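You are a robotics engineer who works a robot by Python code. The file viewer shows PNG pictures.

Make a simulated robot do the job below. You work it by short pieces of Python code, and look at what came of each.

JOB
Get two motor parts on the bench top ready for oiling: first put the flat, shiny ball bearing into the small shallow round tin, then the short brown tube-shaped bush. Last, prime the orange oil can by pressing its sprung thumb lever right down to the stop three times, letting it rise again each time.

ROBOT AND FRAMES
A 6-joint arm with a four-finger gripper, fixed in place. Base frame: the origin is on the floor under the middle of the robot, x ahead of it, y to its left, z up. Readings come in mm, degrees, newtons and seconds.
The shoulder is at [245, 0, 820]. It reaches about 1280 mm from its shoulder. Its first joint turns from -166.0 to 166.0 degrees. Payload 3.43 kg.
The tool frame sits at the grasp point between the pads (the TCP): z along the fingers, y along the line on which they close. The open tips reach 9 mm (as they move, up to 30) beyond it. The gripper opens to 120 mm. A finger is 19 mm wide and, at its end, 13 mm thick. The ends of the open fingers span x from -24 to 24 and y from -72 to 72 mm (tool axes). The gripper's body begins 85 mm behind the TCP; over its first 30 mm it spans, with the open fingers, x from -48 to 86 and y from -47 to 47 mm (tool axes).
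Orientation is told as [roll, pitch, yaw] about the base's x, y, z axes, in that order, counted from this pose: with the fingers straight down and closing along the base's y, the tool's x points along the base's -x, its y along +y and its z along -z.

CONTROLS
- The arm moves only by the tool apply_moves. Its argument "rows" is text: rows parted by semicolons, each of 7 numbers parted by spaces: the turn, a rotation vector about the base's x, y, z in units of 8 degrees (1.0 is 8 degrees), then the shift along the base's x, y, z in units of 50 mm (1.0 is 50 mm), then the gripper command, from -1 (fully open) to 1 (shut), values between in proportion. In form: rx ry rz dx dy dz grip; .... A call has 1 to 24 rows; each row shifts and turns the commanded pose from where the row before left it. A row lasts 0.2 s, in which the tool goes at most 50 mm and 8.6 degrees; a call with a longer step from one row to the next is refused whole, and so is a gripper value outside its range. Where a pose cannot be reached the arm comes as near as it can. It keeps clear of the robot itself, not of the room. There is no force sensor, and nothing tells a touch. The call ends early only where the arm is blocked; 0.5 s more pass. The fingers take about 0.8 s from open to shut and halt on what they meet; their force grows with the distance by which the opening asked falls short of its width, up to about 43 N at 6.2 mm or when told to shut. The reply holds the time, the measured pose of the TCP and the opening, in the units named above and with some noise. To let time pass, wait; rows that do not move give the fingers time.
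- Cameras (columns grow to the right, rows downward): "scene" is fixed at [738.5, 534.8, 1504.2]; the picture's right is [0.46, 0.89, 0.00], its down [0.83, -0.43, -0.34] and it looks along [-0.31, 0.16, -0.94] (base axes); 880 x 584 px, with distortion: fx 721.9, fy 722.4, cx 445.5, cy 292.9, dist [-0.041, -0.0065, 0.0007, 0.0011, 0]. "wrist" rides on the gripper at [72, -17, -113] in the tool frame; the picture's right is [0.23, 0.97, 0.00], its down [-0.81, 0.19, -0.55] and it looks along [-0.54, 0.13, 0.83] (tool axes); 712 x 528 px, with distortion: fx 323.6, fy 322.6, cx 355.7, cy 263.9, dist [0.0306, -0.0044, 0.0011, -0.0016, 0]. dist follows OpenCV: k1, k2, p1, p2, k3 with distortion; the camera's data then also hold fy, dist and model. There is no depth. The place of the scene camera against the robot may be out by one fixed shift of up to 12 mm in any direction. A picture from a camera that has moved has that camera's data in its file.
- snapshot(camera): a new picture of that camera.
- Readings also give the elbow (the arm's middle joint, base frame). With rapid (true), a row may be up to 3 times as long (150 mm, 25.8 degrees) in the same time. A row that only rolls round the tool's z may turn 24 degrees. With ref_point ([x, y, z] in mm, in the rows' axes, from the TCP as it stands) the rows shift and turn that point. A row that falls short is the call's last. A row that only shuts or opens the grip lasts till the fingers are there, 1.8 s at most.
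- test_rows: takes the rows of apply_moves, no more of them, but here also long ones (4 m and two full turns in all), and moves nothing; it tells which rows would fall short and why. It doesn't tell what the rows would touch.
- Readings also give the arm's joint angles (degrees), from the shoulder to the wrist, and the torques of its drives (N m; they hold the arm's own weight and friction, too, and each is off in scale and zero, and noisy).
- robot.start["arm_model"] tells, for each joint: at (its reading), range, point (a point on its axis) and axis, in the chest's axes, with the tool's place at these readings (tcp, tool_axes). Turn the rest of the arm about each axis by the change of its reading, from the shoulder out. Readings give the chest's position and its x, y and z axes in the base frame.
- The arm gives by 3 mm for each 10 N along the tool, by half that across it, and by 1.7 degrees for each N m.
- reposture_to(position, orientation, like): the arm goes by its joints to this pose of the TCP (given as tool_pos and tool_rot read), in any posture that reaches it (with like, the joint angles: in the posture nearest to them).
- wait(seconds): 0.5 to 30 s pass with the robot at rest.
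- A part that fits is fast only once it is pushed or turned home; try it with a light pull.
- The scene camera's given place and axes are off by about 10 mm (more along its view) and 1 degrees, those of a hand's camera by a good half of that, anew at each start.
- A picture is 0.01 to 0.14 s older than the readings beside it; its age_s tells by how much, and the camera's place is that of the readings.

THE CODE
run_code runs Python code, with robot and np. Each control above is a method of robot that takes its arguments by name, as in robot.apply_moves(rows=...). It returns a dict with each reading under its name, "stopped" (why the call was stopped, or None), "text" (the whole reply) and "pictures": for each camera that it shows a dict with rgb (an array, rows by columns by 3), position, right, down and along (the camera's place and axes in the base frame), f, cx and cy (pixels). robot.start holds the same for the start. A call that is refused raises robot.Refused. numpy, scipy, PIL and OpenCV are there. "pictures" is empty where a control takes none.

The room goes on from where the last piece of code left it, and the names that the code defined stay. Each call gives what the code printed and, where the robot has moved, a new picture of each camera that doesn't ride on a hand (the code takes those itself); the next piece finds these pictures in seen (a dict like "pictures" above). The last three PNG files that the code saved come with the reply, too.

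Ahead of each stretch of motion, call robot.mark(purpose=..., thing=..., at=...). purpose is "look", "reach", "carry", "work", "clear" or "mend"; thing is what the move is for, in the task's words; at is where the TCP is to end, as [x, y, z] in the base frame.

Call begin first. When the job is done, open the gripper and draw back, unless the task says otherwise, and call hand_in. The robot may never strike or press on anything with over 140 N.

Request:
begin()

```text
The code runs in /workdir/runs/start0.
time: 0.0
tool_pos: [345.2, 379.1, 876.9]
tool_rot: [0.1, 0.1, 0.0]
gripper_width: 119.5
joint angles: [-77.3, -13.5, 0.0, 113.9, -0.6, 89.8, 77.2]
joint torques: [-3.76, -8.88, 0.21, -20.26, -0.03, 0.01, -0.23]
elbow: [218.1, -114.5, 1303.8]
chest position: [254.8, -0.2, 817.0]
chest axes: [[0.9999, 0.0, -0.0132], [0.0, 1.0, 0.0], [0.0132, 0.0, 0.9999]]
at 0 s; pictures: scene
```

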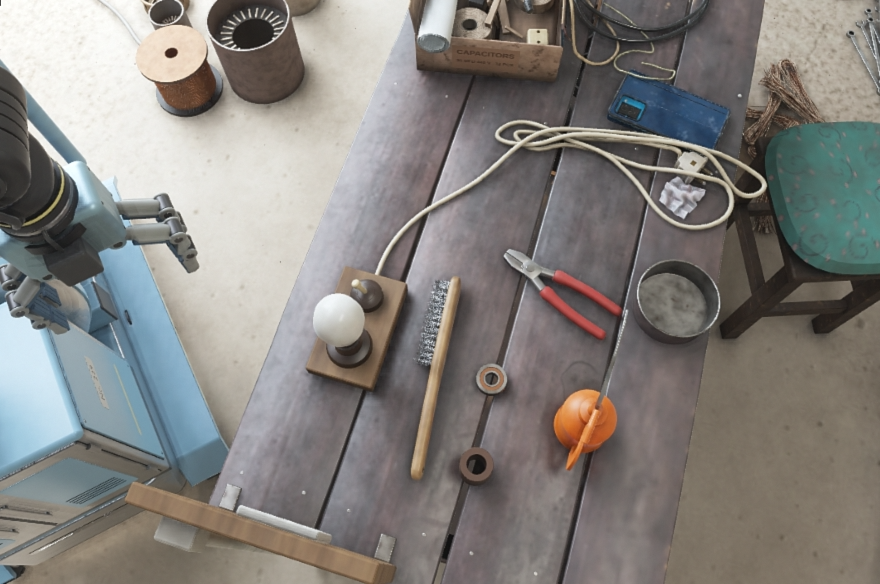

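```python
import numpy as np, cv2
from PIL import Image
s=robot.start
for k,v in s.items():
    if k!='pictures': print(k, v)
for k,p in s['pictures'].items():
    print(k,{a:b for a,b in p.items() if a!='rgb'})
w=robot.snapshot(camera='wrist')
print(w['text'])
for k,p in w['pictures'].items():
    print(k,{a:b for a,b in p.items() if a!='rgb'})
Image.fromarray(w['pictures']['wrist']['rgb']).save('w0.png')
im=s['pictures']['scene']['rgb']
Image.fromarray(im[230:520,420:740]).resize((1280,1160),Image.LANCZOS).save('c0.png')
```

```text
stopped None
text time: 0.0
tool_pos: [345.2, 379.1, 876.9]
tool_rot: [0.1, 0.1, 0.0]
gripper_width: 119.5
joint angles: [-77.3, -13.5, 0.0, 113.9, -0.6, 89.8, 77.2]
joint torques: [-3.76, -8.88, 0.21, -20.26, -0.03, 0.01, -0.23]
elbow: [218.1, -114.5, 1303.8]
chest position: [254.8, -0.2, 817.0]
chest axes: [[0.9999, 0.0, -0.0132], [0.0, 1.0, 0.0], [0.0132, 0.0, 0.9999]]
time 0.0
tool_pos [345.2, 379.1, 876.9]
tool_rot [0.1, 0.1, 0.0]
gripper_width 119.5
joint angles [-77.3, -13.5, 0.0, 113.9, -0.6, 89.8, 77.2]
joint torques [-3.76, -8.88, 0.21, -20.26, -0.03, 0.01, -0.23]
elbow [218.1, -114.5, 1303.8]
chest position [254.8, -0.2, 817.0]
chest axes [[0.9999, 0.0, -0.0132], [0.0, 1.0, 0.0], [0.0132, 0.0, 0.9999]]
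arm_model {'at': [-77.27, -13.48, 0.0, 113.95, -0.64, 89.75, 77.24], 'range': [[-164.0, 164.0], [-52.0, 84.0], [0.0, 0.0], [28.0, 167.0], [-164.0, 164.0], [-115.0, 115.0], [-172.0, 172.0]], 'point': [[-8.7, 0.0, -156.6], [-10.9, 0.0, 3.4], [-20.5, -34.0, 148.6], [-42.9, -113.3, 487.5], [48.5, 280.6, 309.4], [70.5, 378.1, 309.7], [72.2, 378.2, 244.7]], 'axis': [[0.0132, 0.0, -0.9999], [0.0, 0.0, 0.0], [0.0, 0.0, 0.0], [0.0, 0.0, 0.0], [0.2204, 0.9754, 0.0029], [-0.9751, 0.2204, -0.024], [0.0251, 0.0018, -0.9997]], 'slides': [False, False, False, False, False, False, False], 'tcp': [76.6, 378.5, 66.8], 'tool_axes': [[-0.9997, -0.0005, -0.0251], [-0.0005, 1.0, 0.0018], [0.0251, 0.0018, -0.9997]]}
scene {'position': array([ 738.5,  534.8, 1504.2]), 'right': array([0.4621, 0.8868, 0.    ]), 'down': array([ 0.8324, -0.4337, -0.3449]), 'along': array([-0.3059,  0.1594, -0.9386]), 'f': 721.9, 'cx': 445.5, 'cy': 292.9, 'fy': 722.4, 'dist': array([-0.041 , -0.0065,  0.0007,  0.0011,  0.    ]), 'model': 'radial', 'age_s': 0.027}
wrist {'position': array([274.2, 362.8, 990.4]), 'right': array([-0.23  ,  0.9732,  0.0029]), 'down': array([0.8118, 0.1902, 0.5522]), 'along': array([ 0.5369,  0.1294, -0.8337]), 'f': 323.6, 'cx': 355.7, 'cy': 263.9, 'fy': 322.6, 'dist': array([ 0.0306, -0.0044,  0.0011, -0.0016,  0.    ]), 'model': 'radial', 'age_s': 0.047}
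taken
wrist {'position': array([274.2, 362.8, 990.4]), 'right': array([-0.23  ,  0.9732,  0.0029]), 'down': array([0.8118, 0.1902, 0.5522]), 'along': array([ 0.5369,  0.1294, -0.8337]), 'f': 323.6, 'cx': 355.7, 'cy': 263.9, 'fy': 322.6, 'dist': array([ 0.0306, -0.0044,  0.0011, -0.0016,  0.    ]), 'model': 'radial', 'age_s': 0.047}
at 0 s; pictures: w0.png, c0.png
```

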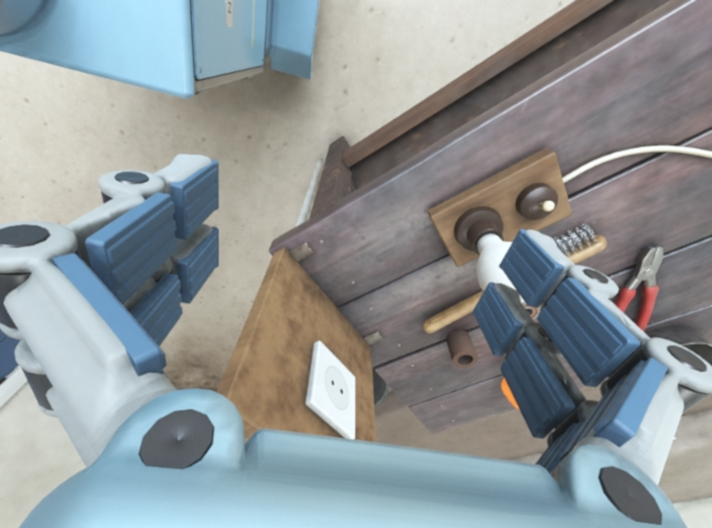

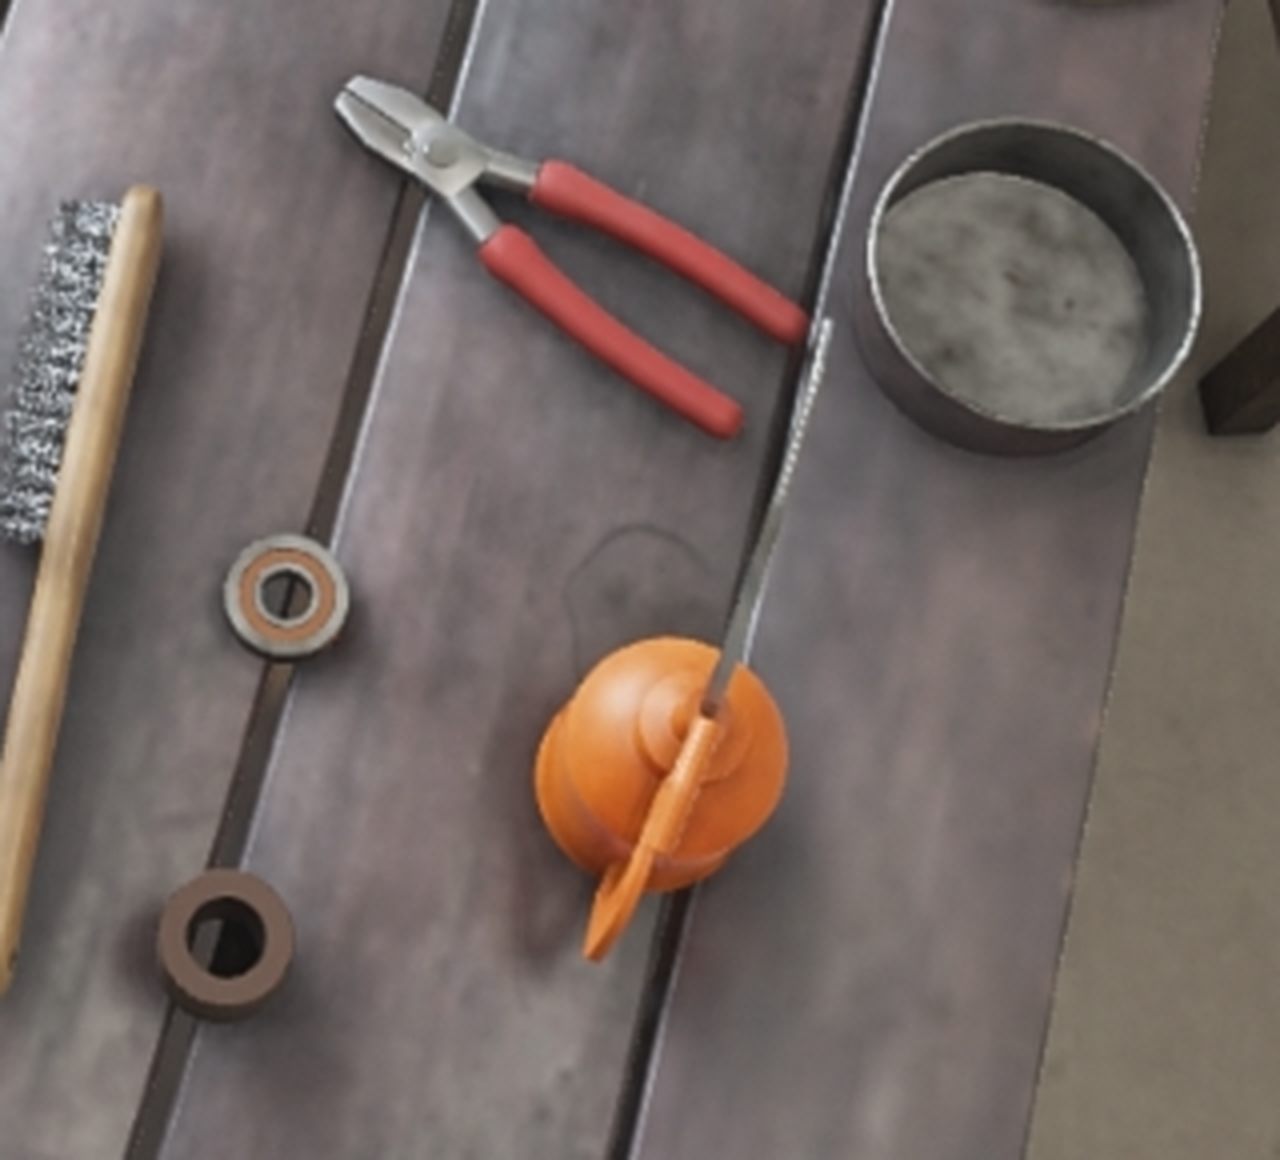

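```python
from scipy.spatial.transform import Rotation as Rot
def K(p): return np.array([[p['f'],0,p['cx']],[0,p.get('fy',p['f']),p['cy']],[0,0,1.]])
def RM(p):
    M=np.array([p['right'],p['down'],p['along']],float).T
    u,_,vt=np.linalg.svd(M); return u@vt
def ray(p,uv):
    n=cv2.undistortPointsIter(np.array([[uv]],float),K(p),np.array(p['dist'],float),None,None,(3,100,1e-10))[0,0]
    d=RM(p)@np.array([n[0],n[1],1.]); return np.array(p['position'],float),d/np.linalg.norm(d)
def onz(p,uv,z):
    o,d=ray(p,uv); return o+d*(z-o[2])/d[2]
def proj(p,X):
    X=np.atleast_2d(np.array(X,float)); c=(X-np.array(p['position']))@RM(p)
    return cv2.projectPoints(c,np.zeros(3),np.zeros(3),K(p),np.array(p['dist'],float))[0][:,0]
def tri(obs):
    A=np.zeros((3,3));b=np.zeros(3);rs=[ray(p,uv) for p,uv in obs]
    for o,d in rs:
        M=np.eye(3)-np.outer(d,d);A+=M;b+=M@o
    X=np.linalg.solve(A,b)
    return X,[float(np.linalg.norm(np.cross(X-o,d))) for o,d in rs]
def crop(p,x0,y0,x1,y1,s,name,grid=True):
    im=p['rgb'][y0:y1,x0:x1]
    im=cv2.resize(im,None,fx=s,fy=s,interpolation=cv2.INTER_CUBIC).copy()
    if grid:
        st=10 if s>=6 else 20
        for x in range((x0//st+1)*st,x1,st):
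            X=int((x-x0+.5)*s); cv2.line(im,(X,0),(X,8),(255,255,0),1); cv2.putText(im,str(x),(X-12,20),0,0.4,(255,255,0),1)
        for y in range((y0//st+1)*st,y1,st):
            Y=int((y-y0+.5)*s); cv2.line(im,(0,Y),(8,Y),(255,255,0),1); cv2.putText(im,str(y),(10,Y+4),0,0.4,(255,255,0),1)
    Image.fromarray(im).save(name); return im
S0=s['pictures']['scene']; W0=w['pictures']['wrist']
np.set_printoptions(precision=1,suppress=True)
for n,a,b in [('bush',(476.5,464),(464,358)),('brush end',(417,476),(427,328)),('brush head end',(456,279),(604,241)),('knob',(355,283),(548,206)),('plier tip',(506,253),(656,248)),('base corner',(407,283),(571,212)),('base corner2',(307,369),(428,211)),('base corner3',(345,267),(555,151))]:
    print(n,*tri([(S0,a),(W0,b)]))
crop(W0,400,130,712,450,4,'w0c.png')
crop(S0,280,230,560,510,4,'s0c.png')
```

```text
bush [655.9 626.9 625.8] [12.3502722709157, 12.350272270915632]
brush end [632.6 558.8 595.4] [13.036009633153974, 13.036009633153865]
brush head end [419.6 721.5 606.3] [18.532596410457966, 18.532596410457987]
knob [379.5 596.5 644.2] [17.02555606764419, 17.02555606764416]
plier tip [415.2 799.9 601.8] [18.43416778307038, 18.43416778307021]
base corner [393.2 661.2 599.6] [17.51735312734794, 17.517353127347896]
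base corner2 [438.9 492.3 575.3] [13.71530275240613, 13.715302752405957]
base corner3 [331.  597.8 598.5] [19.37825021742332, 19.378250217423194]
at 0 s; pictures: w0c.png, s0c.png
```

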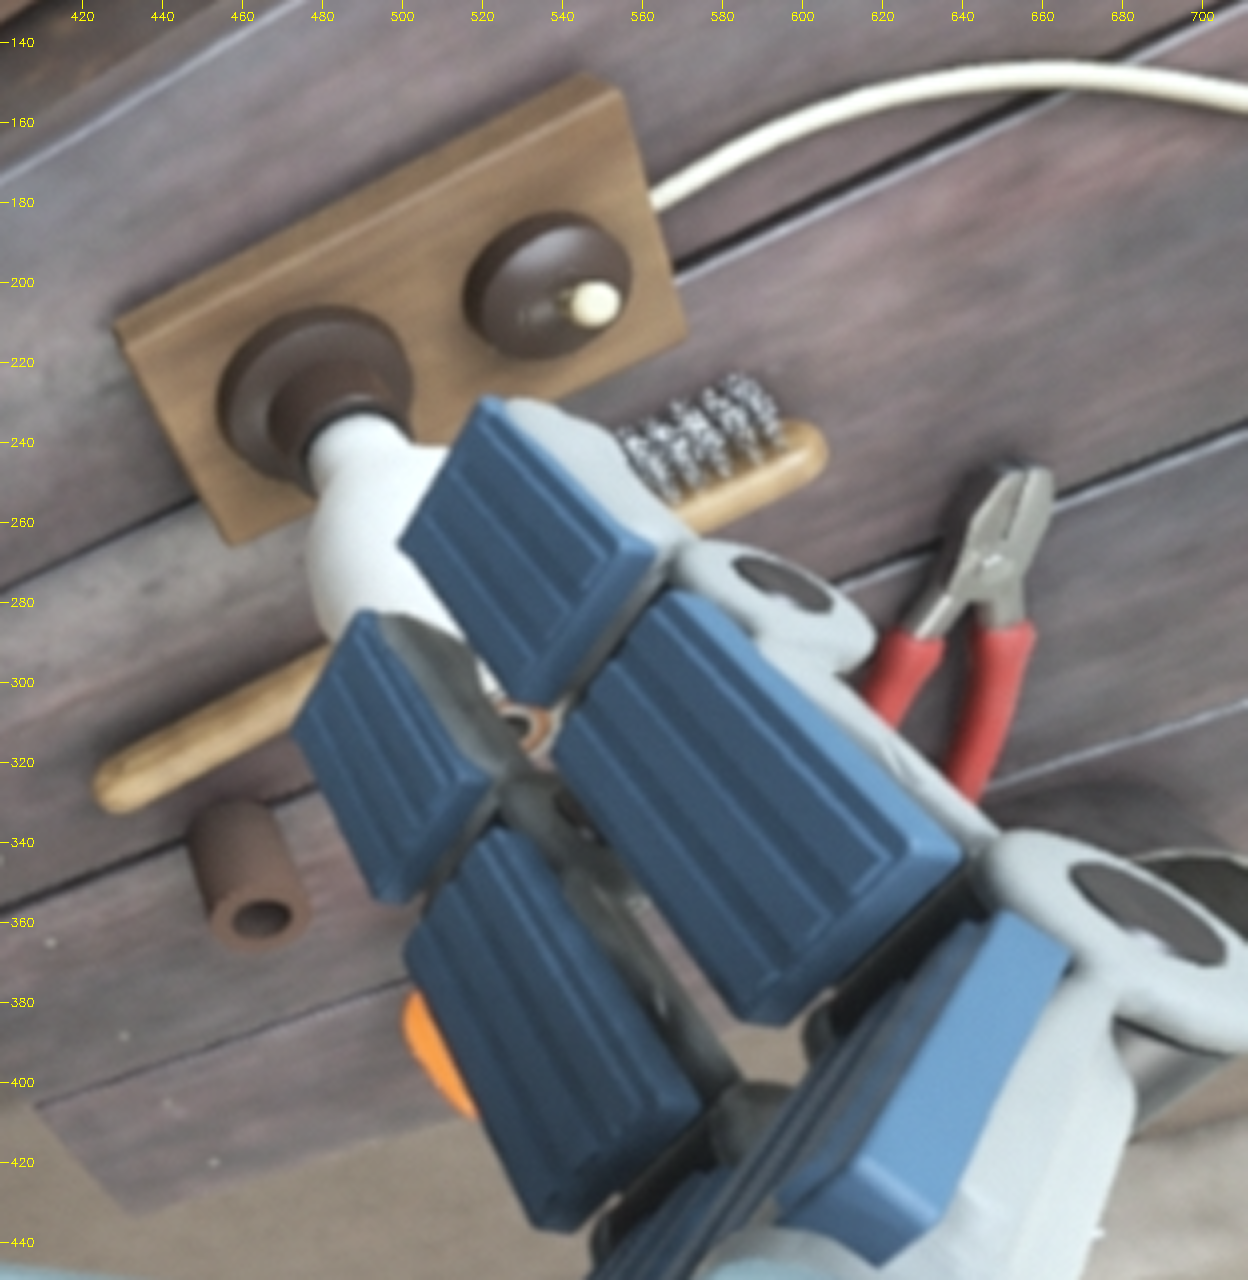

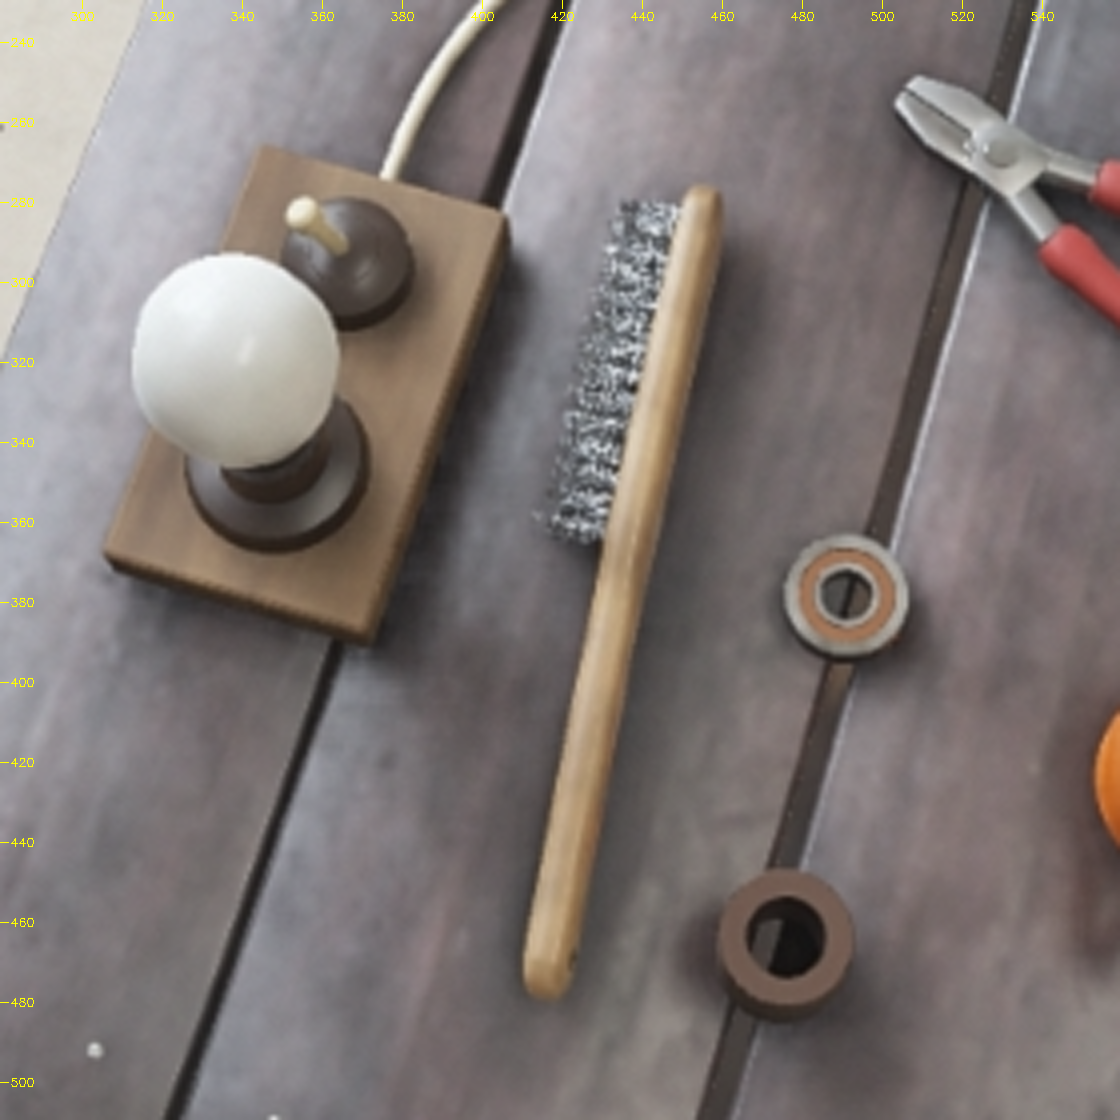

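```python
zb=585
for n,uv,h in [('bearing',(491.3,378.5),12),('bush top',(476.3,464),45),('tin rim',(678.5,298),40),('tin floor',(672,305),1),('can base',(581,423),0),('can cap',(594,411),110),('lever end',(569,469),130),('spout tip',(626,310),170),('brush a',(456,279),15),('brush b',(417,476),15),('bulb',(339,320),130),('plier h1',(620,311),8),('plier h2',(603,335),8),('bench corner',(209,503),0),('bench edge L',(400,25),0),('bench edge R',(665,580),0),('bench edge R2',(765,5),0)]:
    print(n,onz(S0,uv,zb+h))
print('board')
for z in (585,700,750,800,850):
    print(z,onz(S0,(130,485),z),onz(S0,(396,566),z))
print(onz(W0,(281,249),585),onz(W0,(372,347),585))
print(onz(S0,(232,485),585),onz(S0,(387,535),585),onz(W0,(301,249),585),onz(W0,(375,338),585))
print('bulb',tri([(S0,(339,319)),(W0,(502,268))]))
crop(S0,530,240,740,490,5,'s0d.png')
crop(S0,100,440,440,584,4,'s0e.png')
crop(S0,0,150,240,360,5,'s0f.png')
```

```text
bearing [573.7 686.9 597. ]
bush top [662.6 615.6 630. ]
tin rim [598.  949.2 625. ]
tin floor [596.  954.1 586. ]
can base [675.3 762.5 585. ]
can cap [678.1 755.3 695. ]
lever end [720.6 693.3 715. ]
spout tip [603.6 828.6 755. ]
brush a [432.7 710.1 600. ]
brush b [639.2 547.2 600. ]
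bulb [454.1 544.8 715. ]
plier h1 [571.9 884.2 593. ]
plier h2 [589.9 846.4 593. ]
bench corner [548.8 304.  585. ]
bench edge L [  5.1 835.5 585. ]
bench edge R [883.4 754.5 585. ]
bench edge R2 [ 237.4 1378.6  585. ]
board
585 [483.1 223.  585. ] [720.1 477.4 585. ]
700 [515.1 262.  700. ] [722.4 484.6 700. ]
750 [529. 279. 750.] [723.4 487.7 750. ]
800 [542.9 295.9 800. ] [724.4 490.8 800. ]
850 [556.7 312.9 850. ] [725.4 493.9 850. ]
[534.6 314.  585. ] [704.3 496.  585. ]
[541.7 337.8 585. ] [683.3 483.4 585. ] [528.  342.2 585. ] [680.9 495.2 585. ]
bulb (array([438. , 555. , 695.8]), [12.03165918472361, 12.031659184723454])
at 0 s; pictures: s0d.png, s0e.png, s0f.png
```

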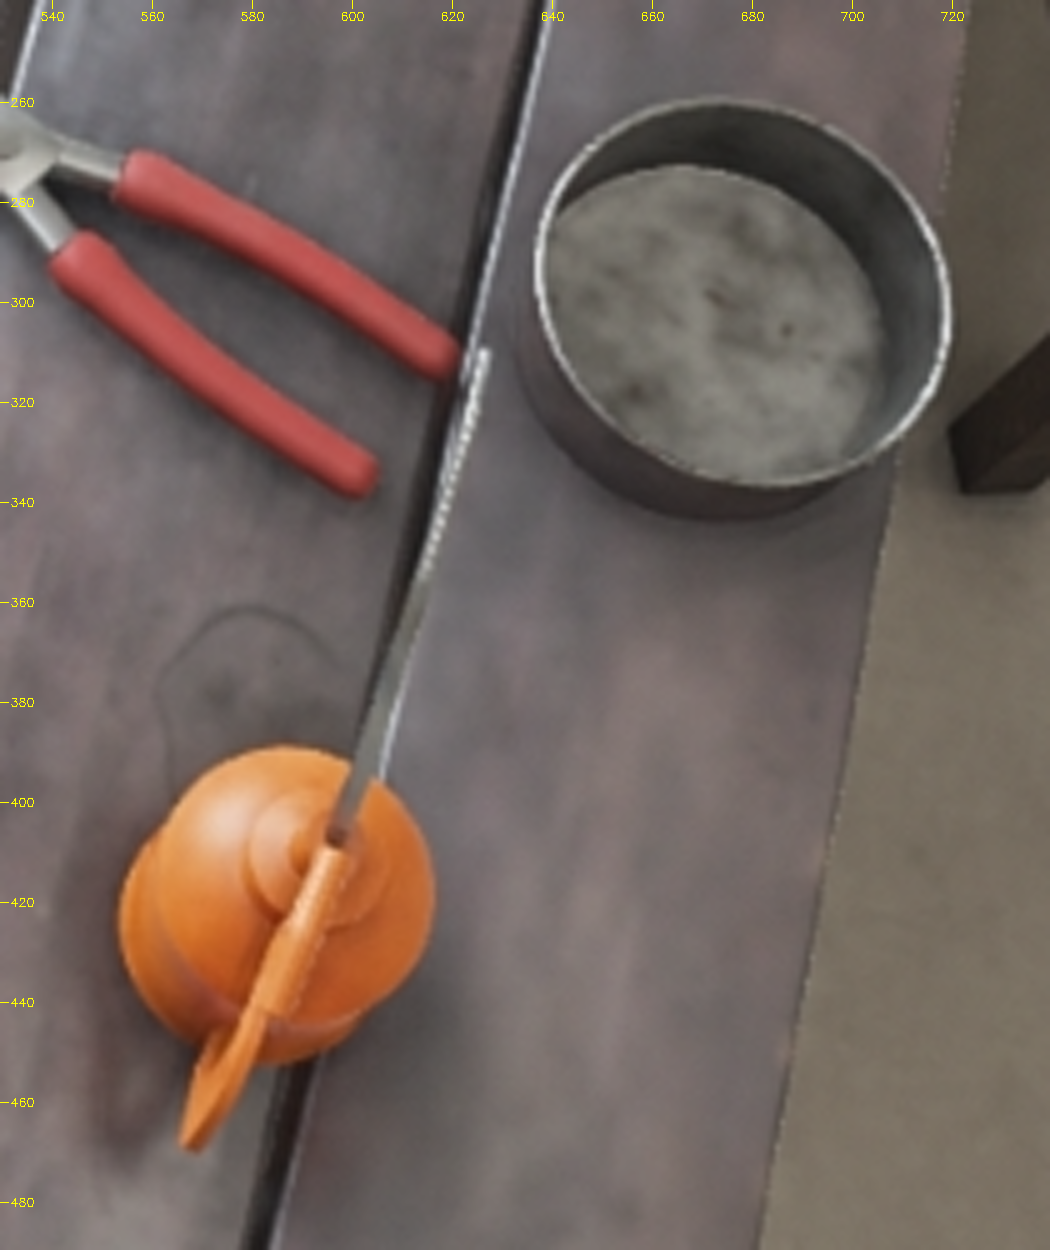

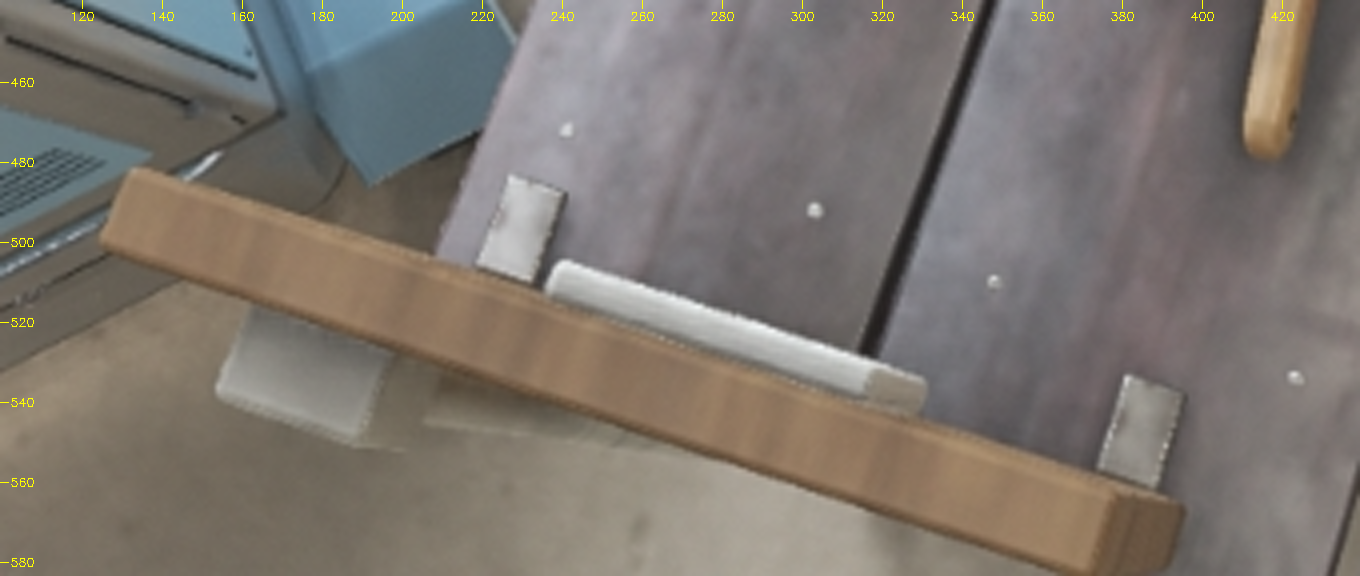

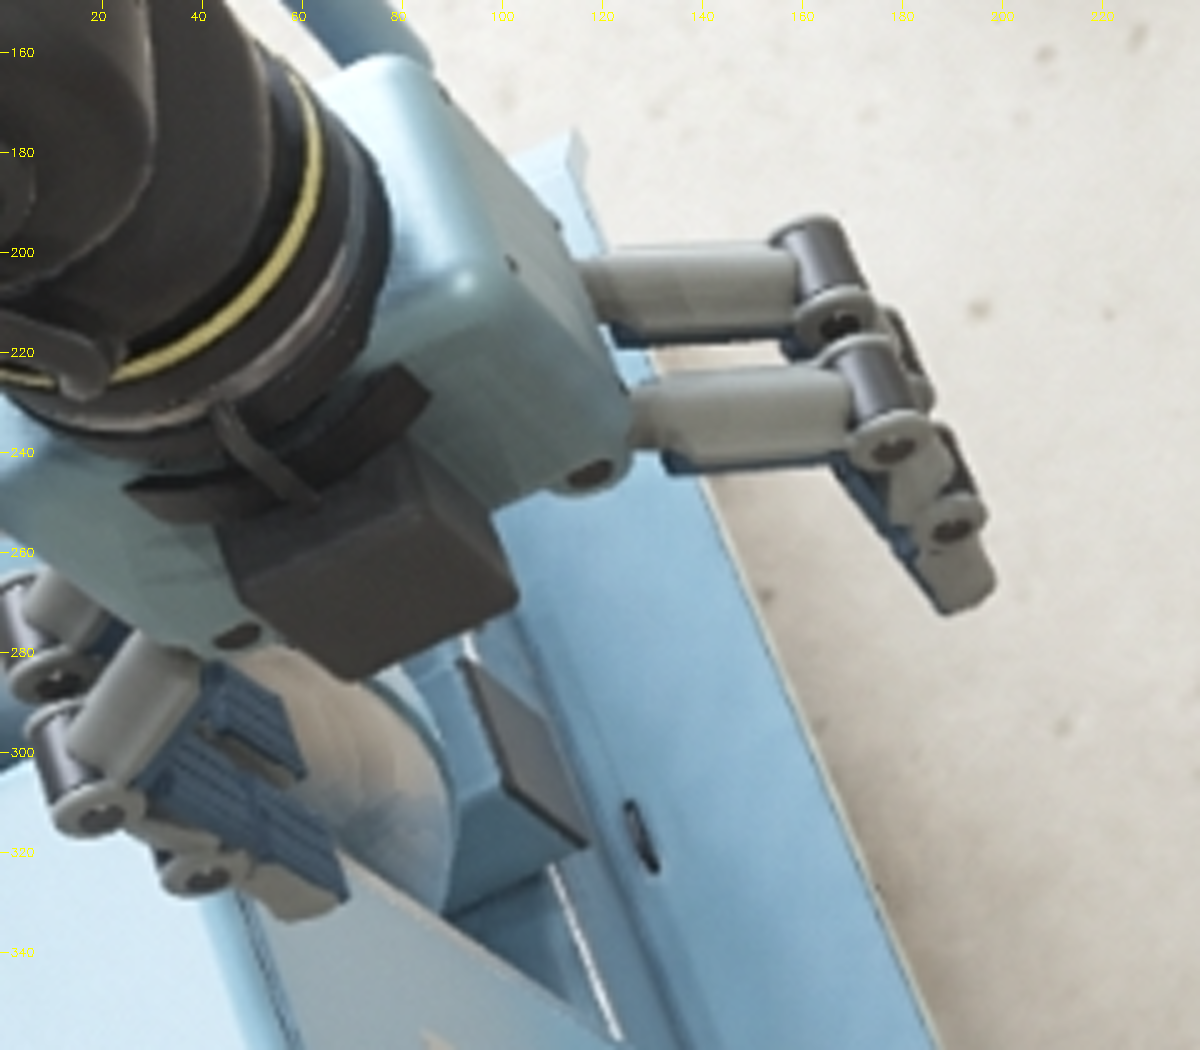

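```python
from scipy.spatial.transform import Slerp
R0=np.diag([-1.,1,-1])
def Rrpy(r): return Rot.from_euler('xyz',r,degrees=True)
cmd={'p':np.array([345.2,379.1,876.9]),'R':Rrpy([0.1,0.1,0.0]),'g':-1.0}
def g_of(wd): return float(np.clip(1-2*wd/120.,-1,1))
def mkrows(pts,rpy=None,width=None,v=40,wmax=7,n=None,gspan=(0,1),ease=True):
    P=[cmd['p']]+[np.array(p,float) for p in pts]
    P=np.array(P)
    for _ in range(4):   # round the corners
        if len(P)<3: break
        Q=[P[0]]
        for i in range(len(P)-1):
            a,b=P[i],P[i+1]
            if i>0: Q.append(.75*a+.25*b)
            if i<len(P)-2: Q.append(.25*a+.75*b)
        Q.append(P[-1]); P=np.array(Q)
    L=np.r_[0,np.cumsum(np.linalg.norm(np.diff(P,axis=0),axis=1))]
    R1=cmd['R'] if rpy is None else Rrpy(rpy)
    rv=(R1*cmd['R'].inv()).as_rotvec(degrees=True)
    if n is None: n=int(np.ceil(max(L[-1]/v,np.linalg.norm(rv)/wmax,1)))+(2 if ease else 0)
    wt=np.ones(n)
    if ease and n>=5: wt[0]=wt[-1]=.3; wt[1]=wt[-2]=.75
    elif ease and n>=3: wt[0]=wt[-1]=.5
    u=np.r_[0,np.cumsum(wt)]/wt.sum()
    X=np.array([np.interp(u*L[-1],L,P[:,k]) for k in range(3)]).T if L[-1]>0 else np.tile(P[0],(n+1,1))
    g1=cmd['g'] if width is None else g_of(width)
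    rows=[]
    for i in range(n):
        t=np.clip((u[i+1]-gspan[0])/(gspan[1]-gspan[0]),0,1)
        rows.append(list(rv*(u[i+1]-u[i])/8)+list((X[i+1]-X[i])/50)+[cmd['g']+(g1-cmd['g'])*t])
    return rows,{'p':P[-1].copy(),'R':R1,'g':g1}
def txt(rows): return '; '.join(' '.join('%.4f'%x for x in r) for r in rows)
LOG=[]
def run(rows,new):
    r=robot.apply_moves(rows=txt(rows)); cmd.update(new); LOG.append(r)
    print('t',r['time'],'pos',r['tool_pos'],'rot',r['tool_rot'],'w',r['gripper_width'],'stop',r['stopped'],'err',np.array(r['tool_pos'])-cmd['p'])
    return r
def go(pts,**k): return run(*mkrows(pts,**k))
PICS={'W0':W0,'S0':S0}
def snap(name,cam='wrist'):
    p=robot.snapshot(camera=cam)['pictures'][cam]; PICS[name]=p
    Image.fromarray(p['rgb']).save(name+'.png'); return p
rows,new=mkrows([(430,500,877),(520,630,850)],rpy=[0,0,40])
print(robot.test_rows(rows=txt(rows))['text'])
robot.mark(purpose='reach',thing='ball bearing',at=[574,687,612])
r=run(rows,new); print(r['text'], r['pictures'].keys())
W1=snap('W1')
```

```text
every row is in reach
t 3.1 pos [519.4, 628.3, 849.3] rot [0.0, 0.0, 40.0] w 119.5 stop None err [-0.6 -1.7 -0.7]
time: 3.1
tool_pos: [519.4, 628.3, 849.3]
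tool_rot: [0.0, 0.0, 40.0]
gripper_width: 119.5
joint angles: [-67.5, 21.0, 0.0, 114.7, -0.7, 89.7, 27.5]
joint torques: [-4.18, -31.28, 0.1, -20.23, -0.1, 0.07, -0.18]
elbow: [312.2, 163.3, 1287.6]
joints allow a turn about the tool's z of: [140.0, -190.0]
chest position: [254.9, -0.2, 816.9]
chest axes: [[0.9999, 0.0, -0.0133], [0.0, 1.0, -0.0001], [0.0133, 0.0001, 0.9999]] dict_keys([])
at 3 s; pictures: scene, W1.png
```

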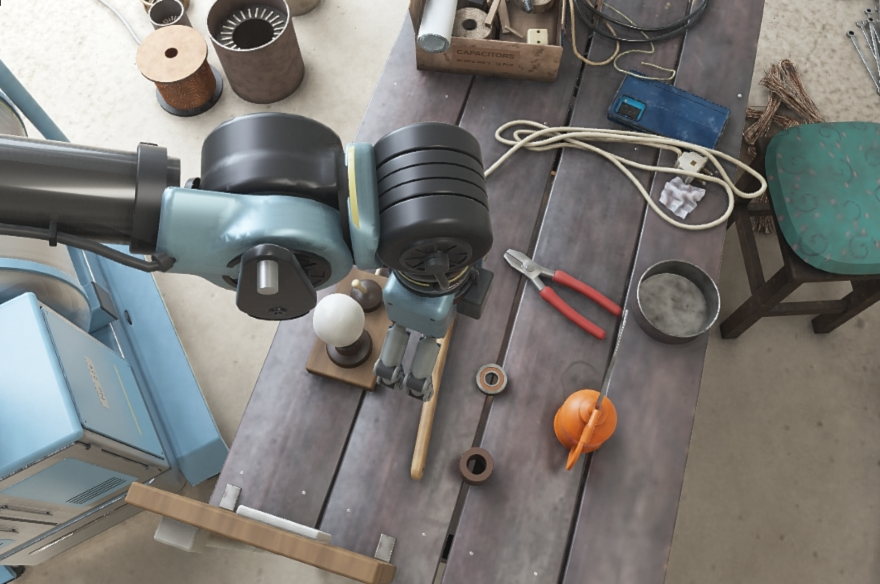

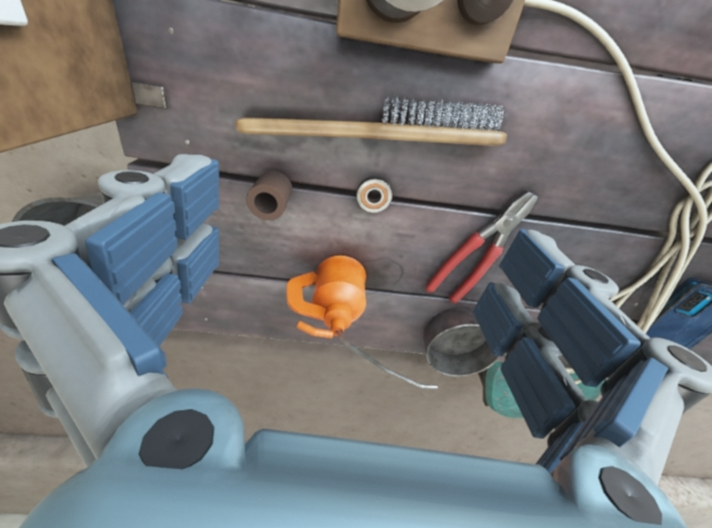

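```python
S1=seen['scene']; PICS['S1']=S1
print({a:b for a,b in W1.items() if a!='rgb'})
print(proj(W1,[(573.7,686.9,597),(662.6,615.6,630),(678,755,695),(598,949,625)]))
crop(W1,230,160,500,400,5,'a.png')
crop(W1,100,0,560,240,3,'b.png')
crop(S1,340,220,520,420,6,'c.png')
```

```text
{'position': array([474.8, 570.5, 962.8]), 'right': array([-0.8,  0.6,  0. ]), 'down': array([0.5, 0.7, 0.6]), 'along': array([ 0.3,  0.4, -0.8]), 'f': 323.6, 'cx': 355.7, 'cy': 263.9, 'fy': 322.6, 'dist': array([ 0., -0.,  0., -0.,  0.]), 'model': 'radial', 'age_s': 0.031}
[[347.1 201.5]
 [243.2 209.2]
 [308.9 330.3]
 [439.2 348.4]]
at 3 s; pictures: a.png, b.png, c.png
```

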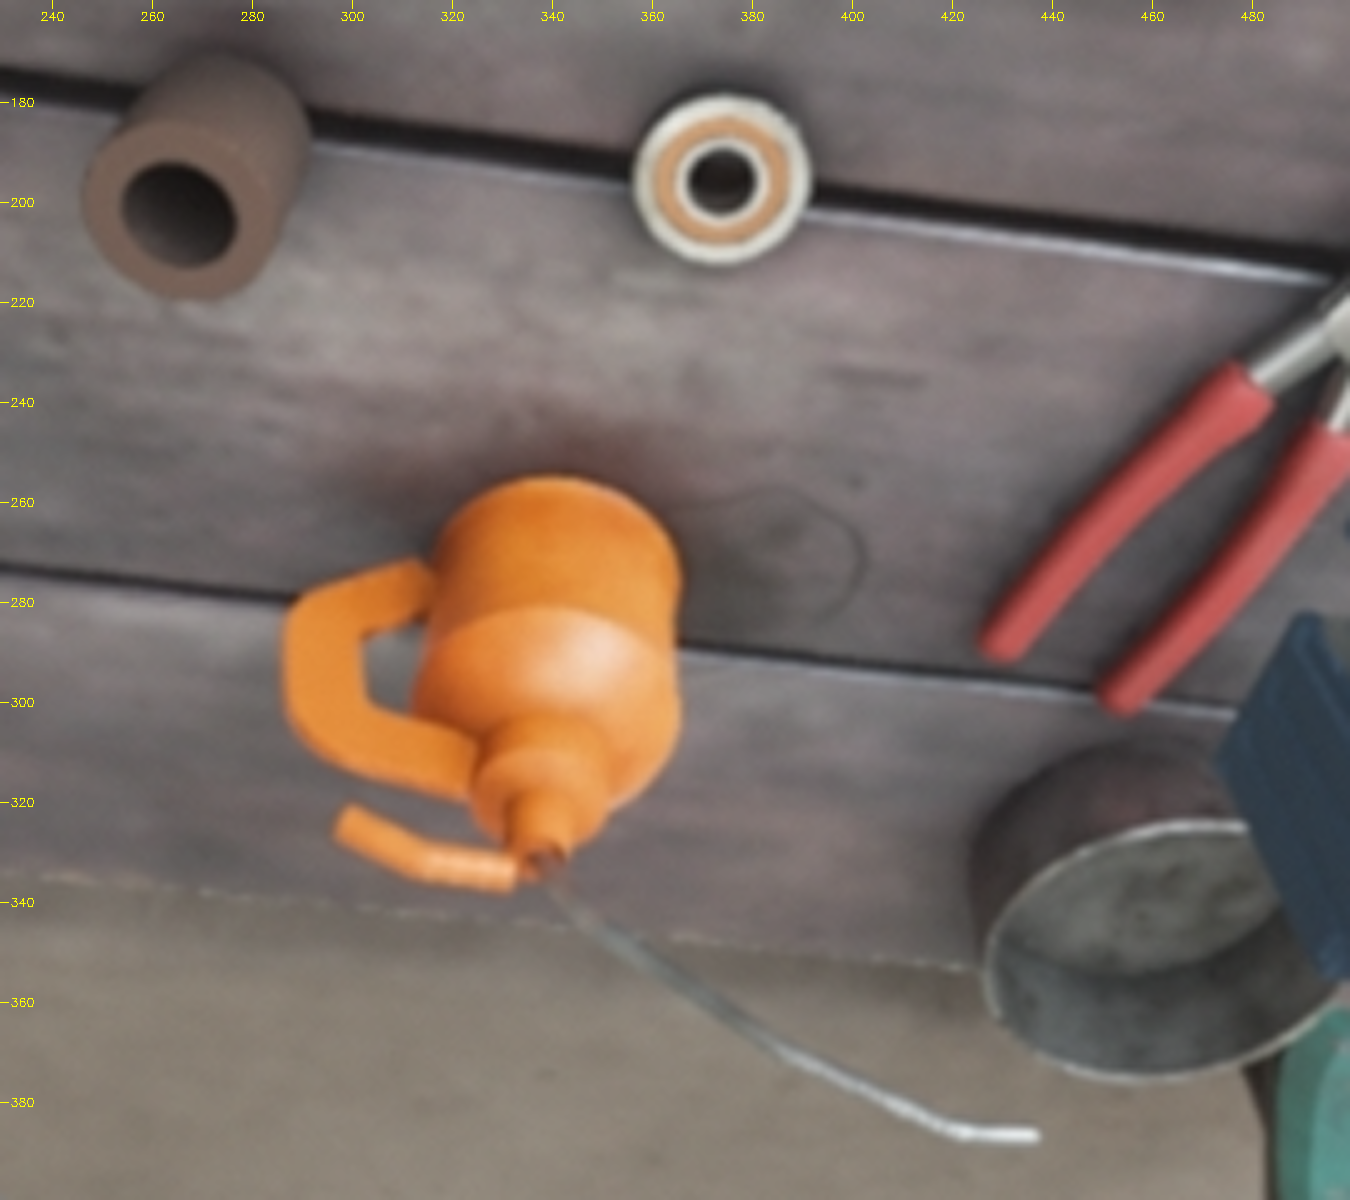

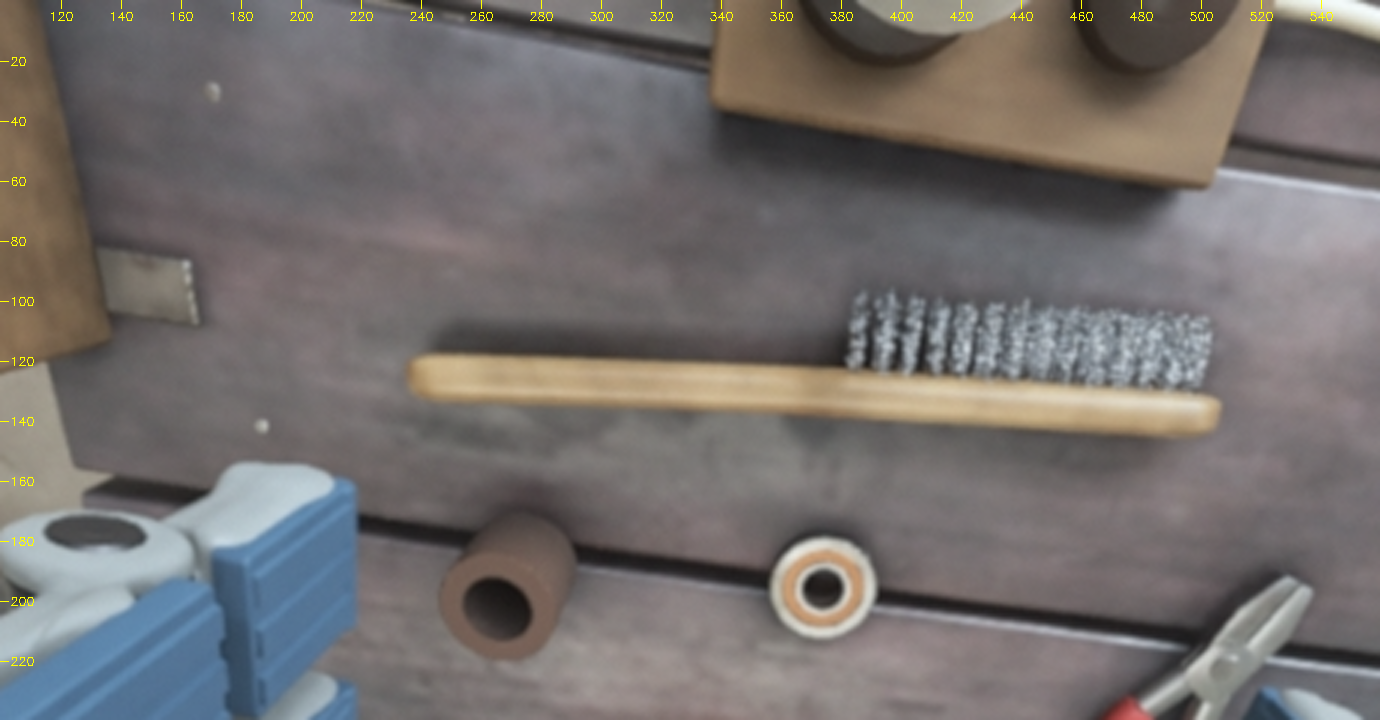

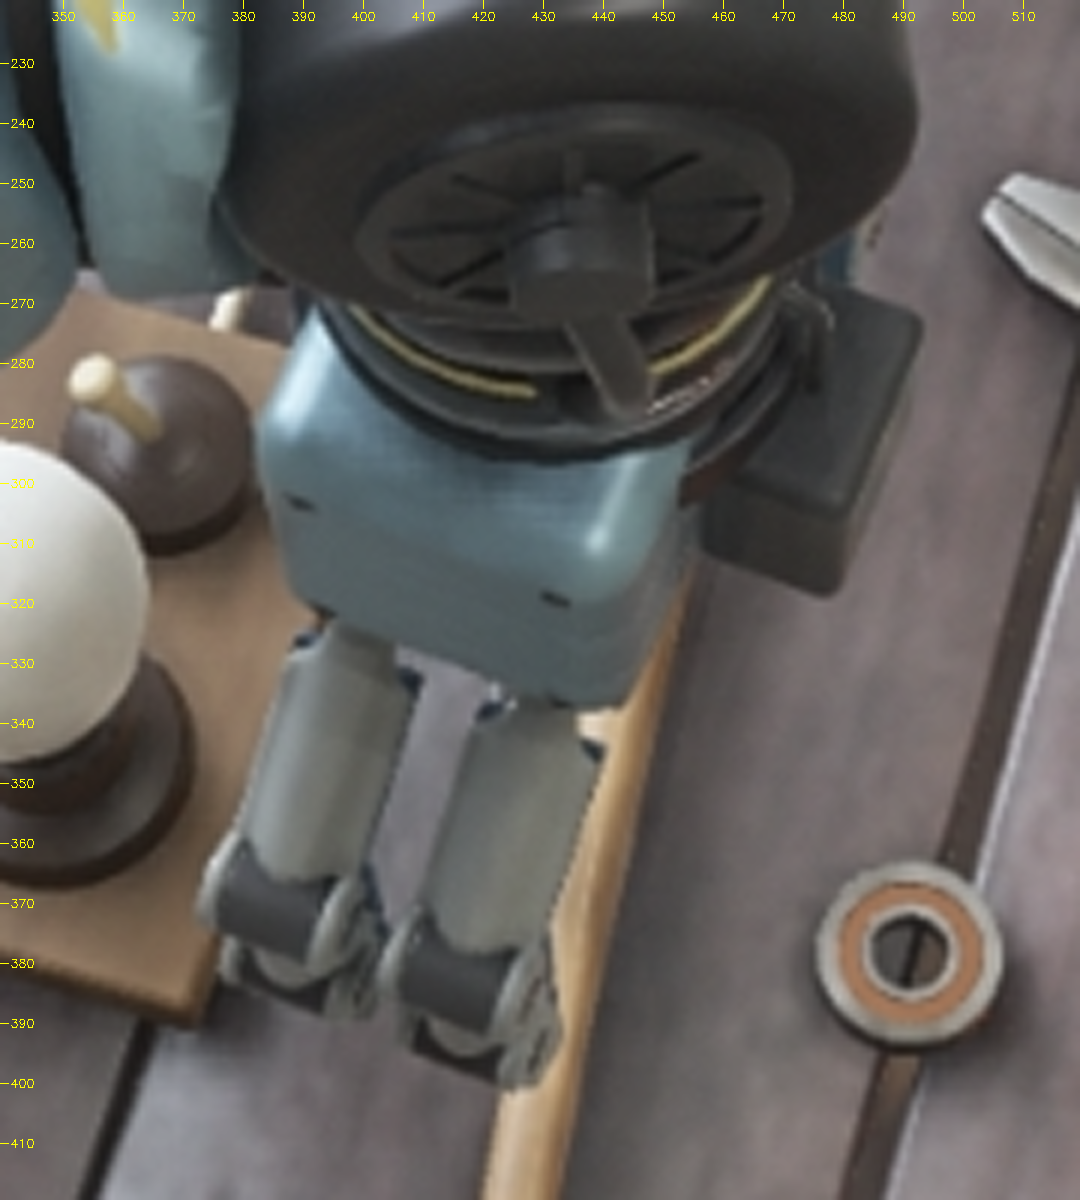

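```python
np.set_printoptions(precision=3,suppress=True)
def toolT(r): return np.array(r['tool_pos'],float), Rrpy(r['tool_rot']).as_matrix()@R0
for r_,p_ in ((s,W0),(LOG[0],W1)):
    t,R=toolT(r_); print(R.T@(p_['position']-t)); print(R.T@RM(p_))
t,R=toolT(LOG[0])
pts=[(x,y,9) for y in (-60,60) for x in (24,5,-5,-24)]
uv=proj(W1,[t+R@np.array(p) for p in pts])
for a,b in zip(pts,uv): print(a,b)
avg=dict(W1); 
crop(W1,80,140,240,380,6,'a.png')
crop(W1,460,215,650,450,6,'b.png')
```

```text
[  71.198  -16.102 -113.404]
[[ 0.23  -0.811 -0.538]
 [ 0.973  0.191  0.128]
 [-0.001 -0.553  0.833]]
[  71.319  -15.609 -113.5  ]
[[ 0.233 -0.81  -0.538]
 [ 0.972  0.194  0.129]
 [-0.    -0.553  0.833]]
(24, -60, 9) [210.113 162.424]
(5, -60, 9) [210.673 208.333]
(-5, -60, 9) [210.873 229.694]
(-24, -60, 9) [211.121 265.966]
(24, 60, 9) [503.547 229.301]
(5, 60, 9) [483.389 265.517]
(-5, 60, 9) [473.912 282.609]
(-24, 60, 9) [457.685 311.983]
at 3 s; pictures: a.png, b.png
```

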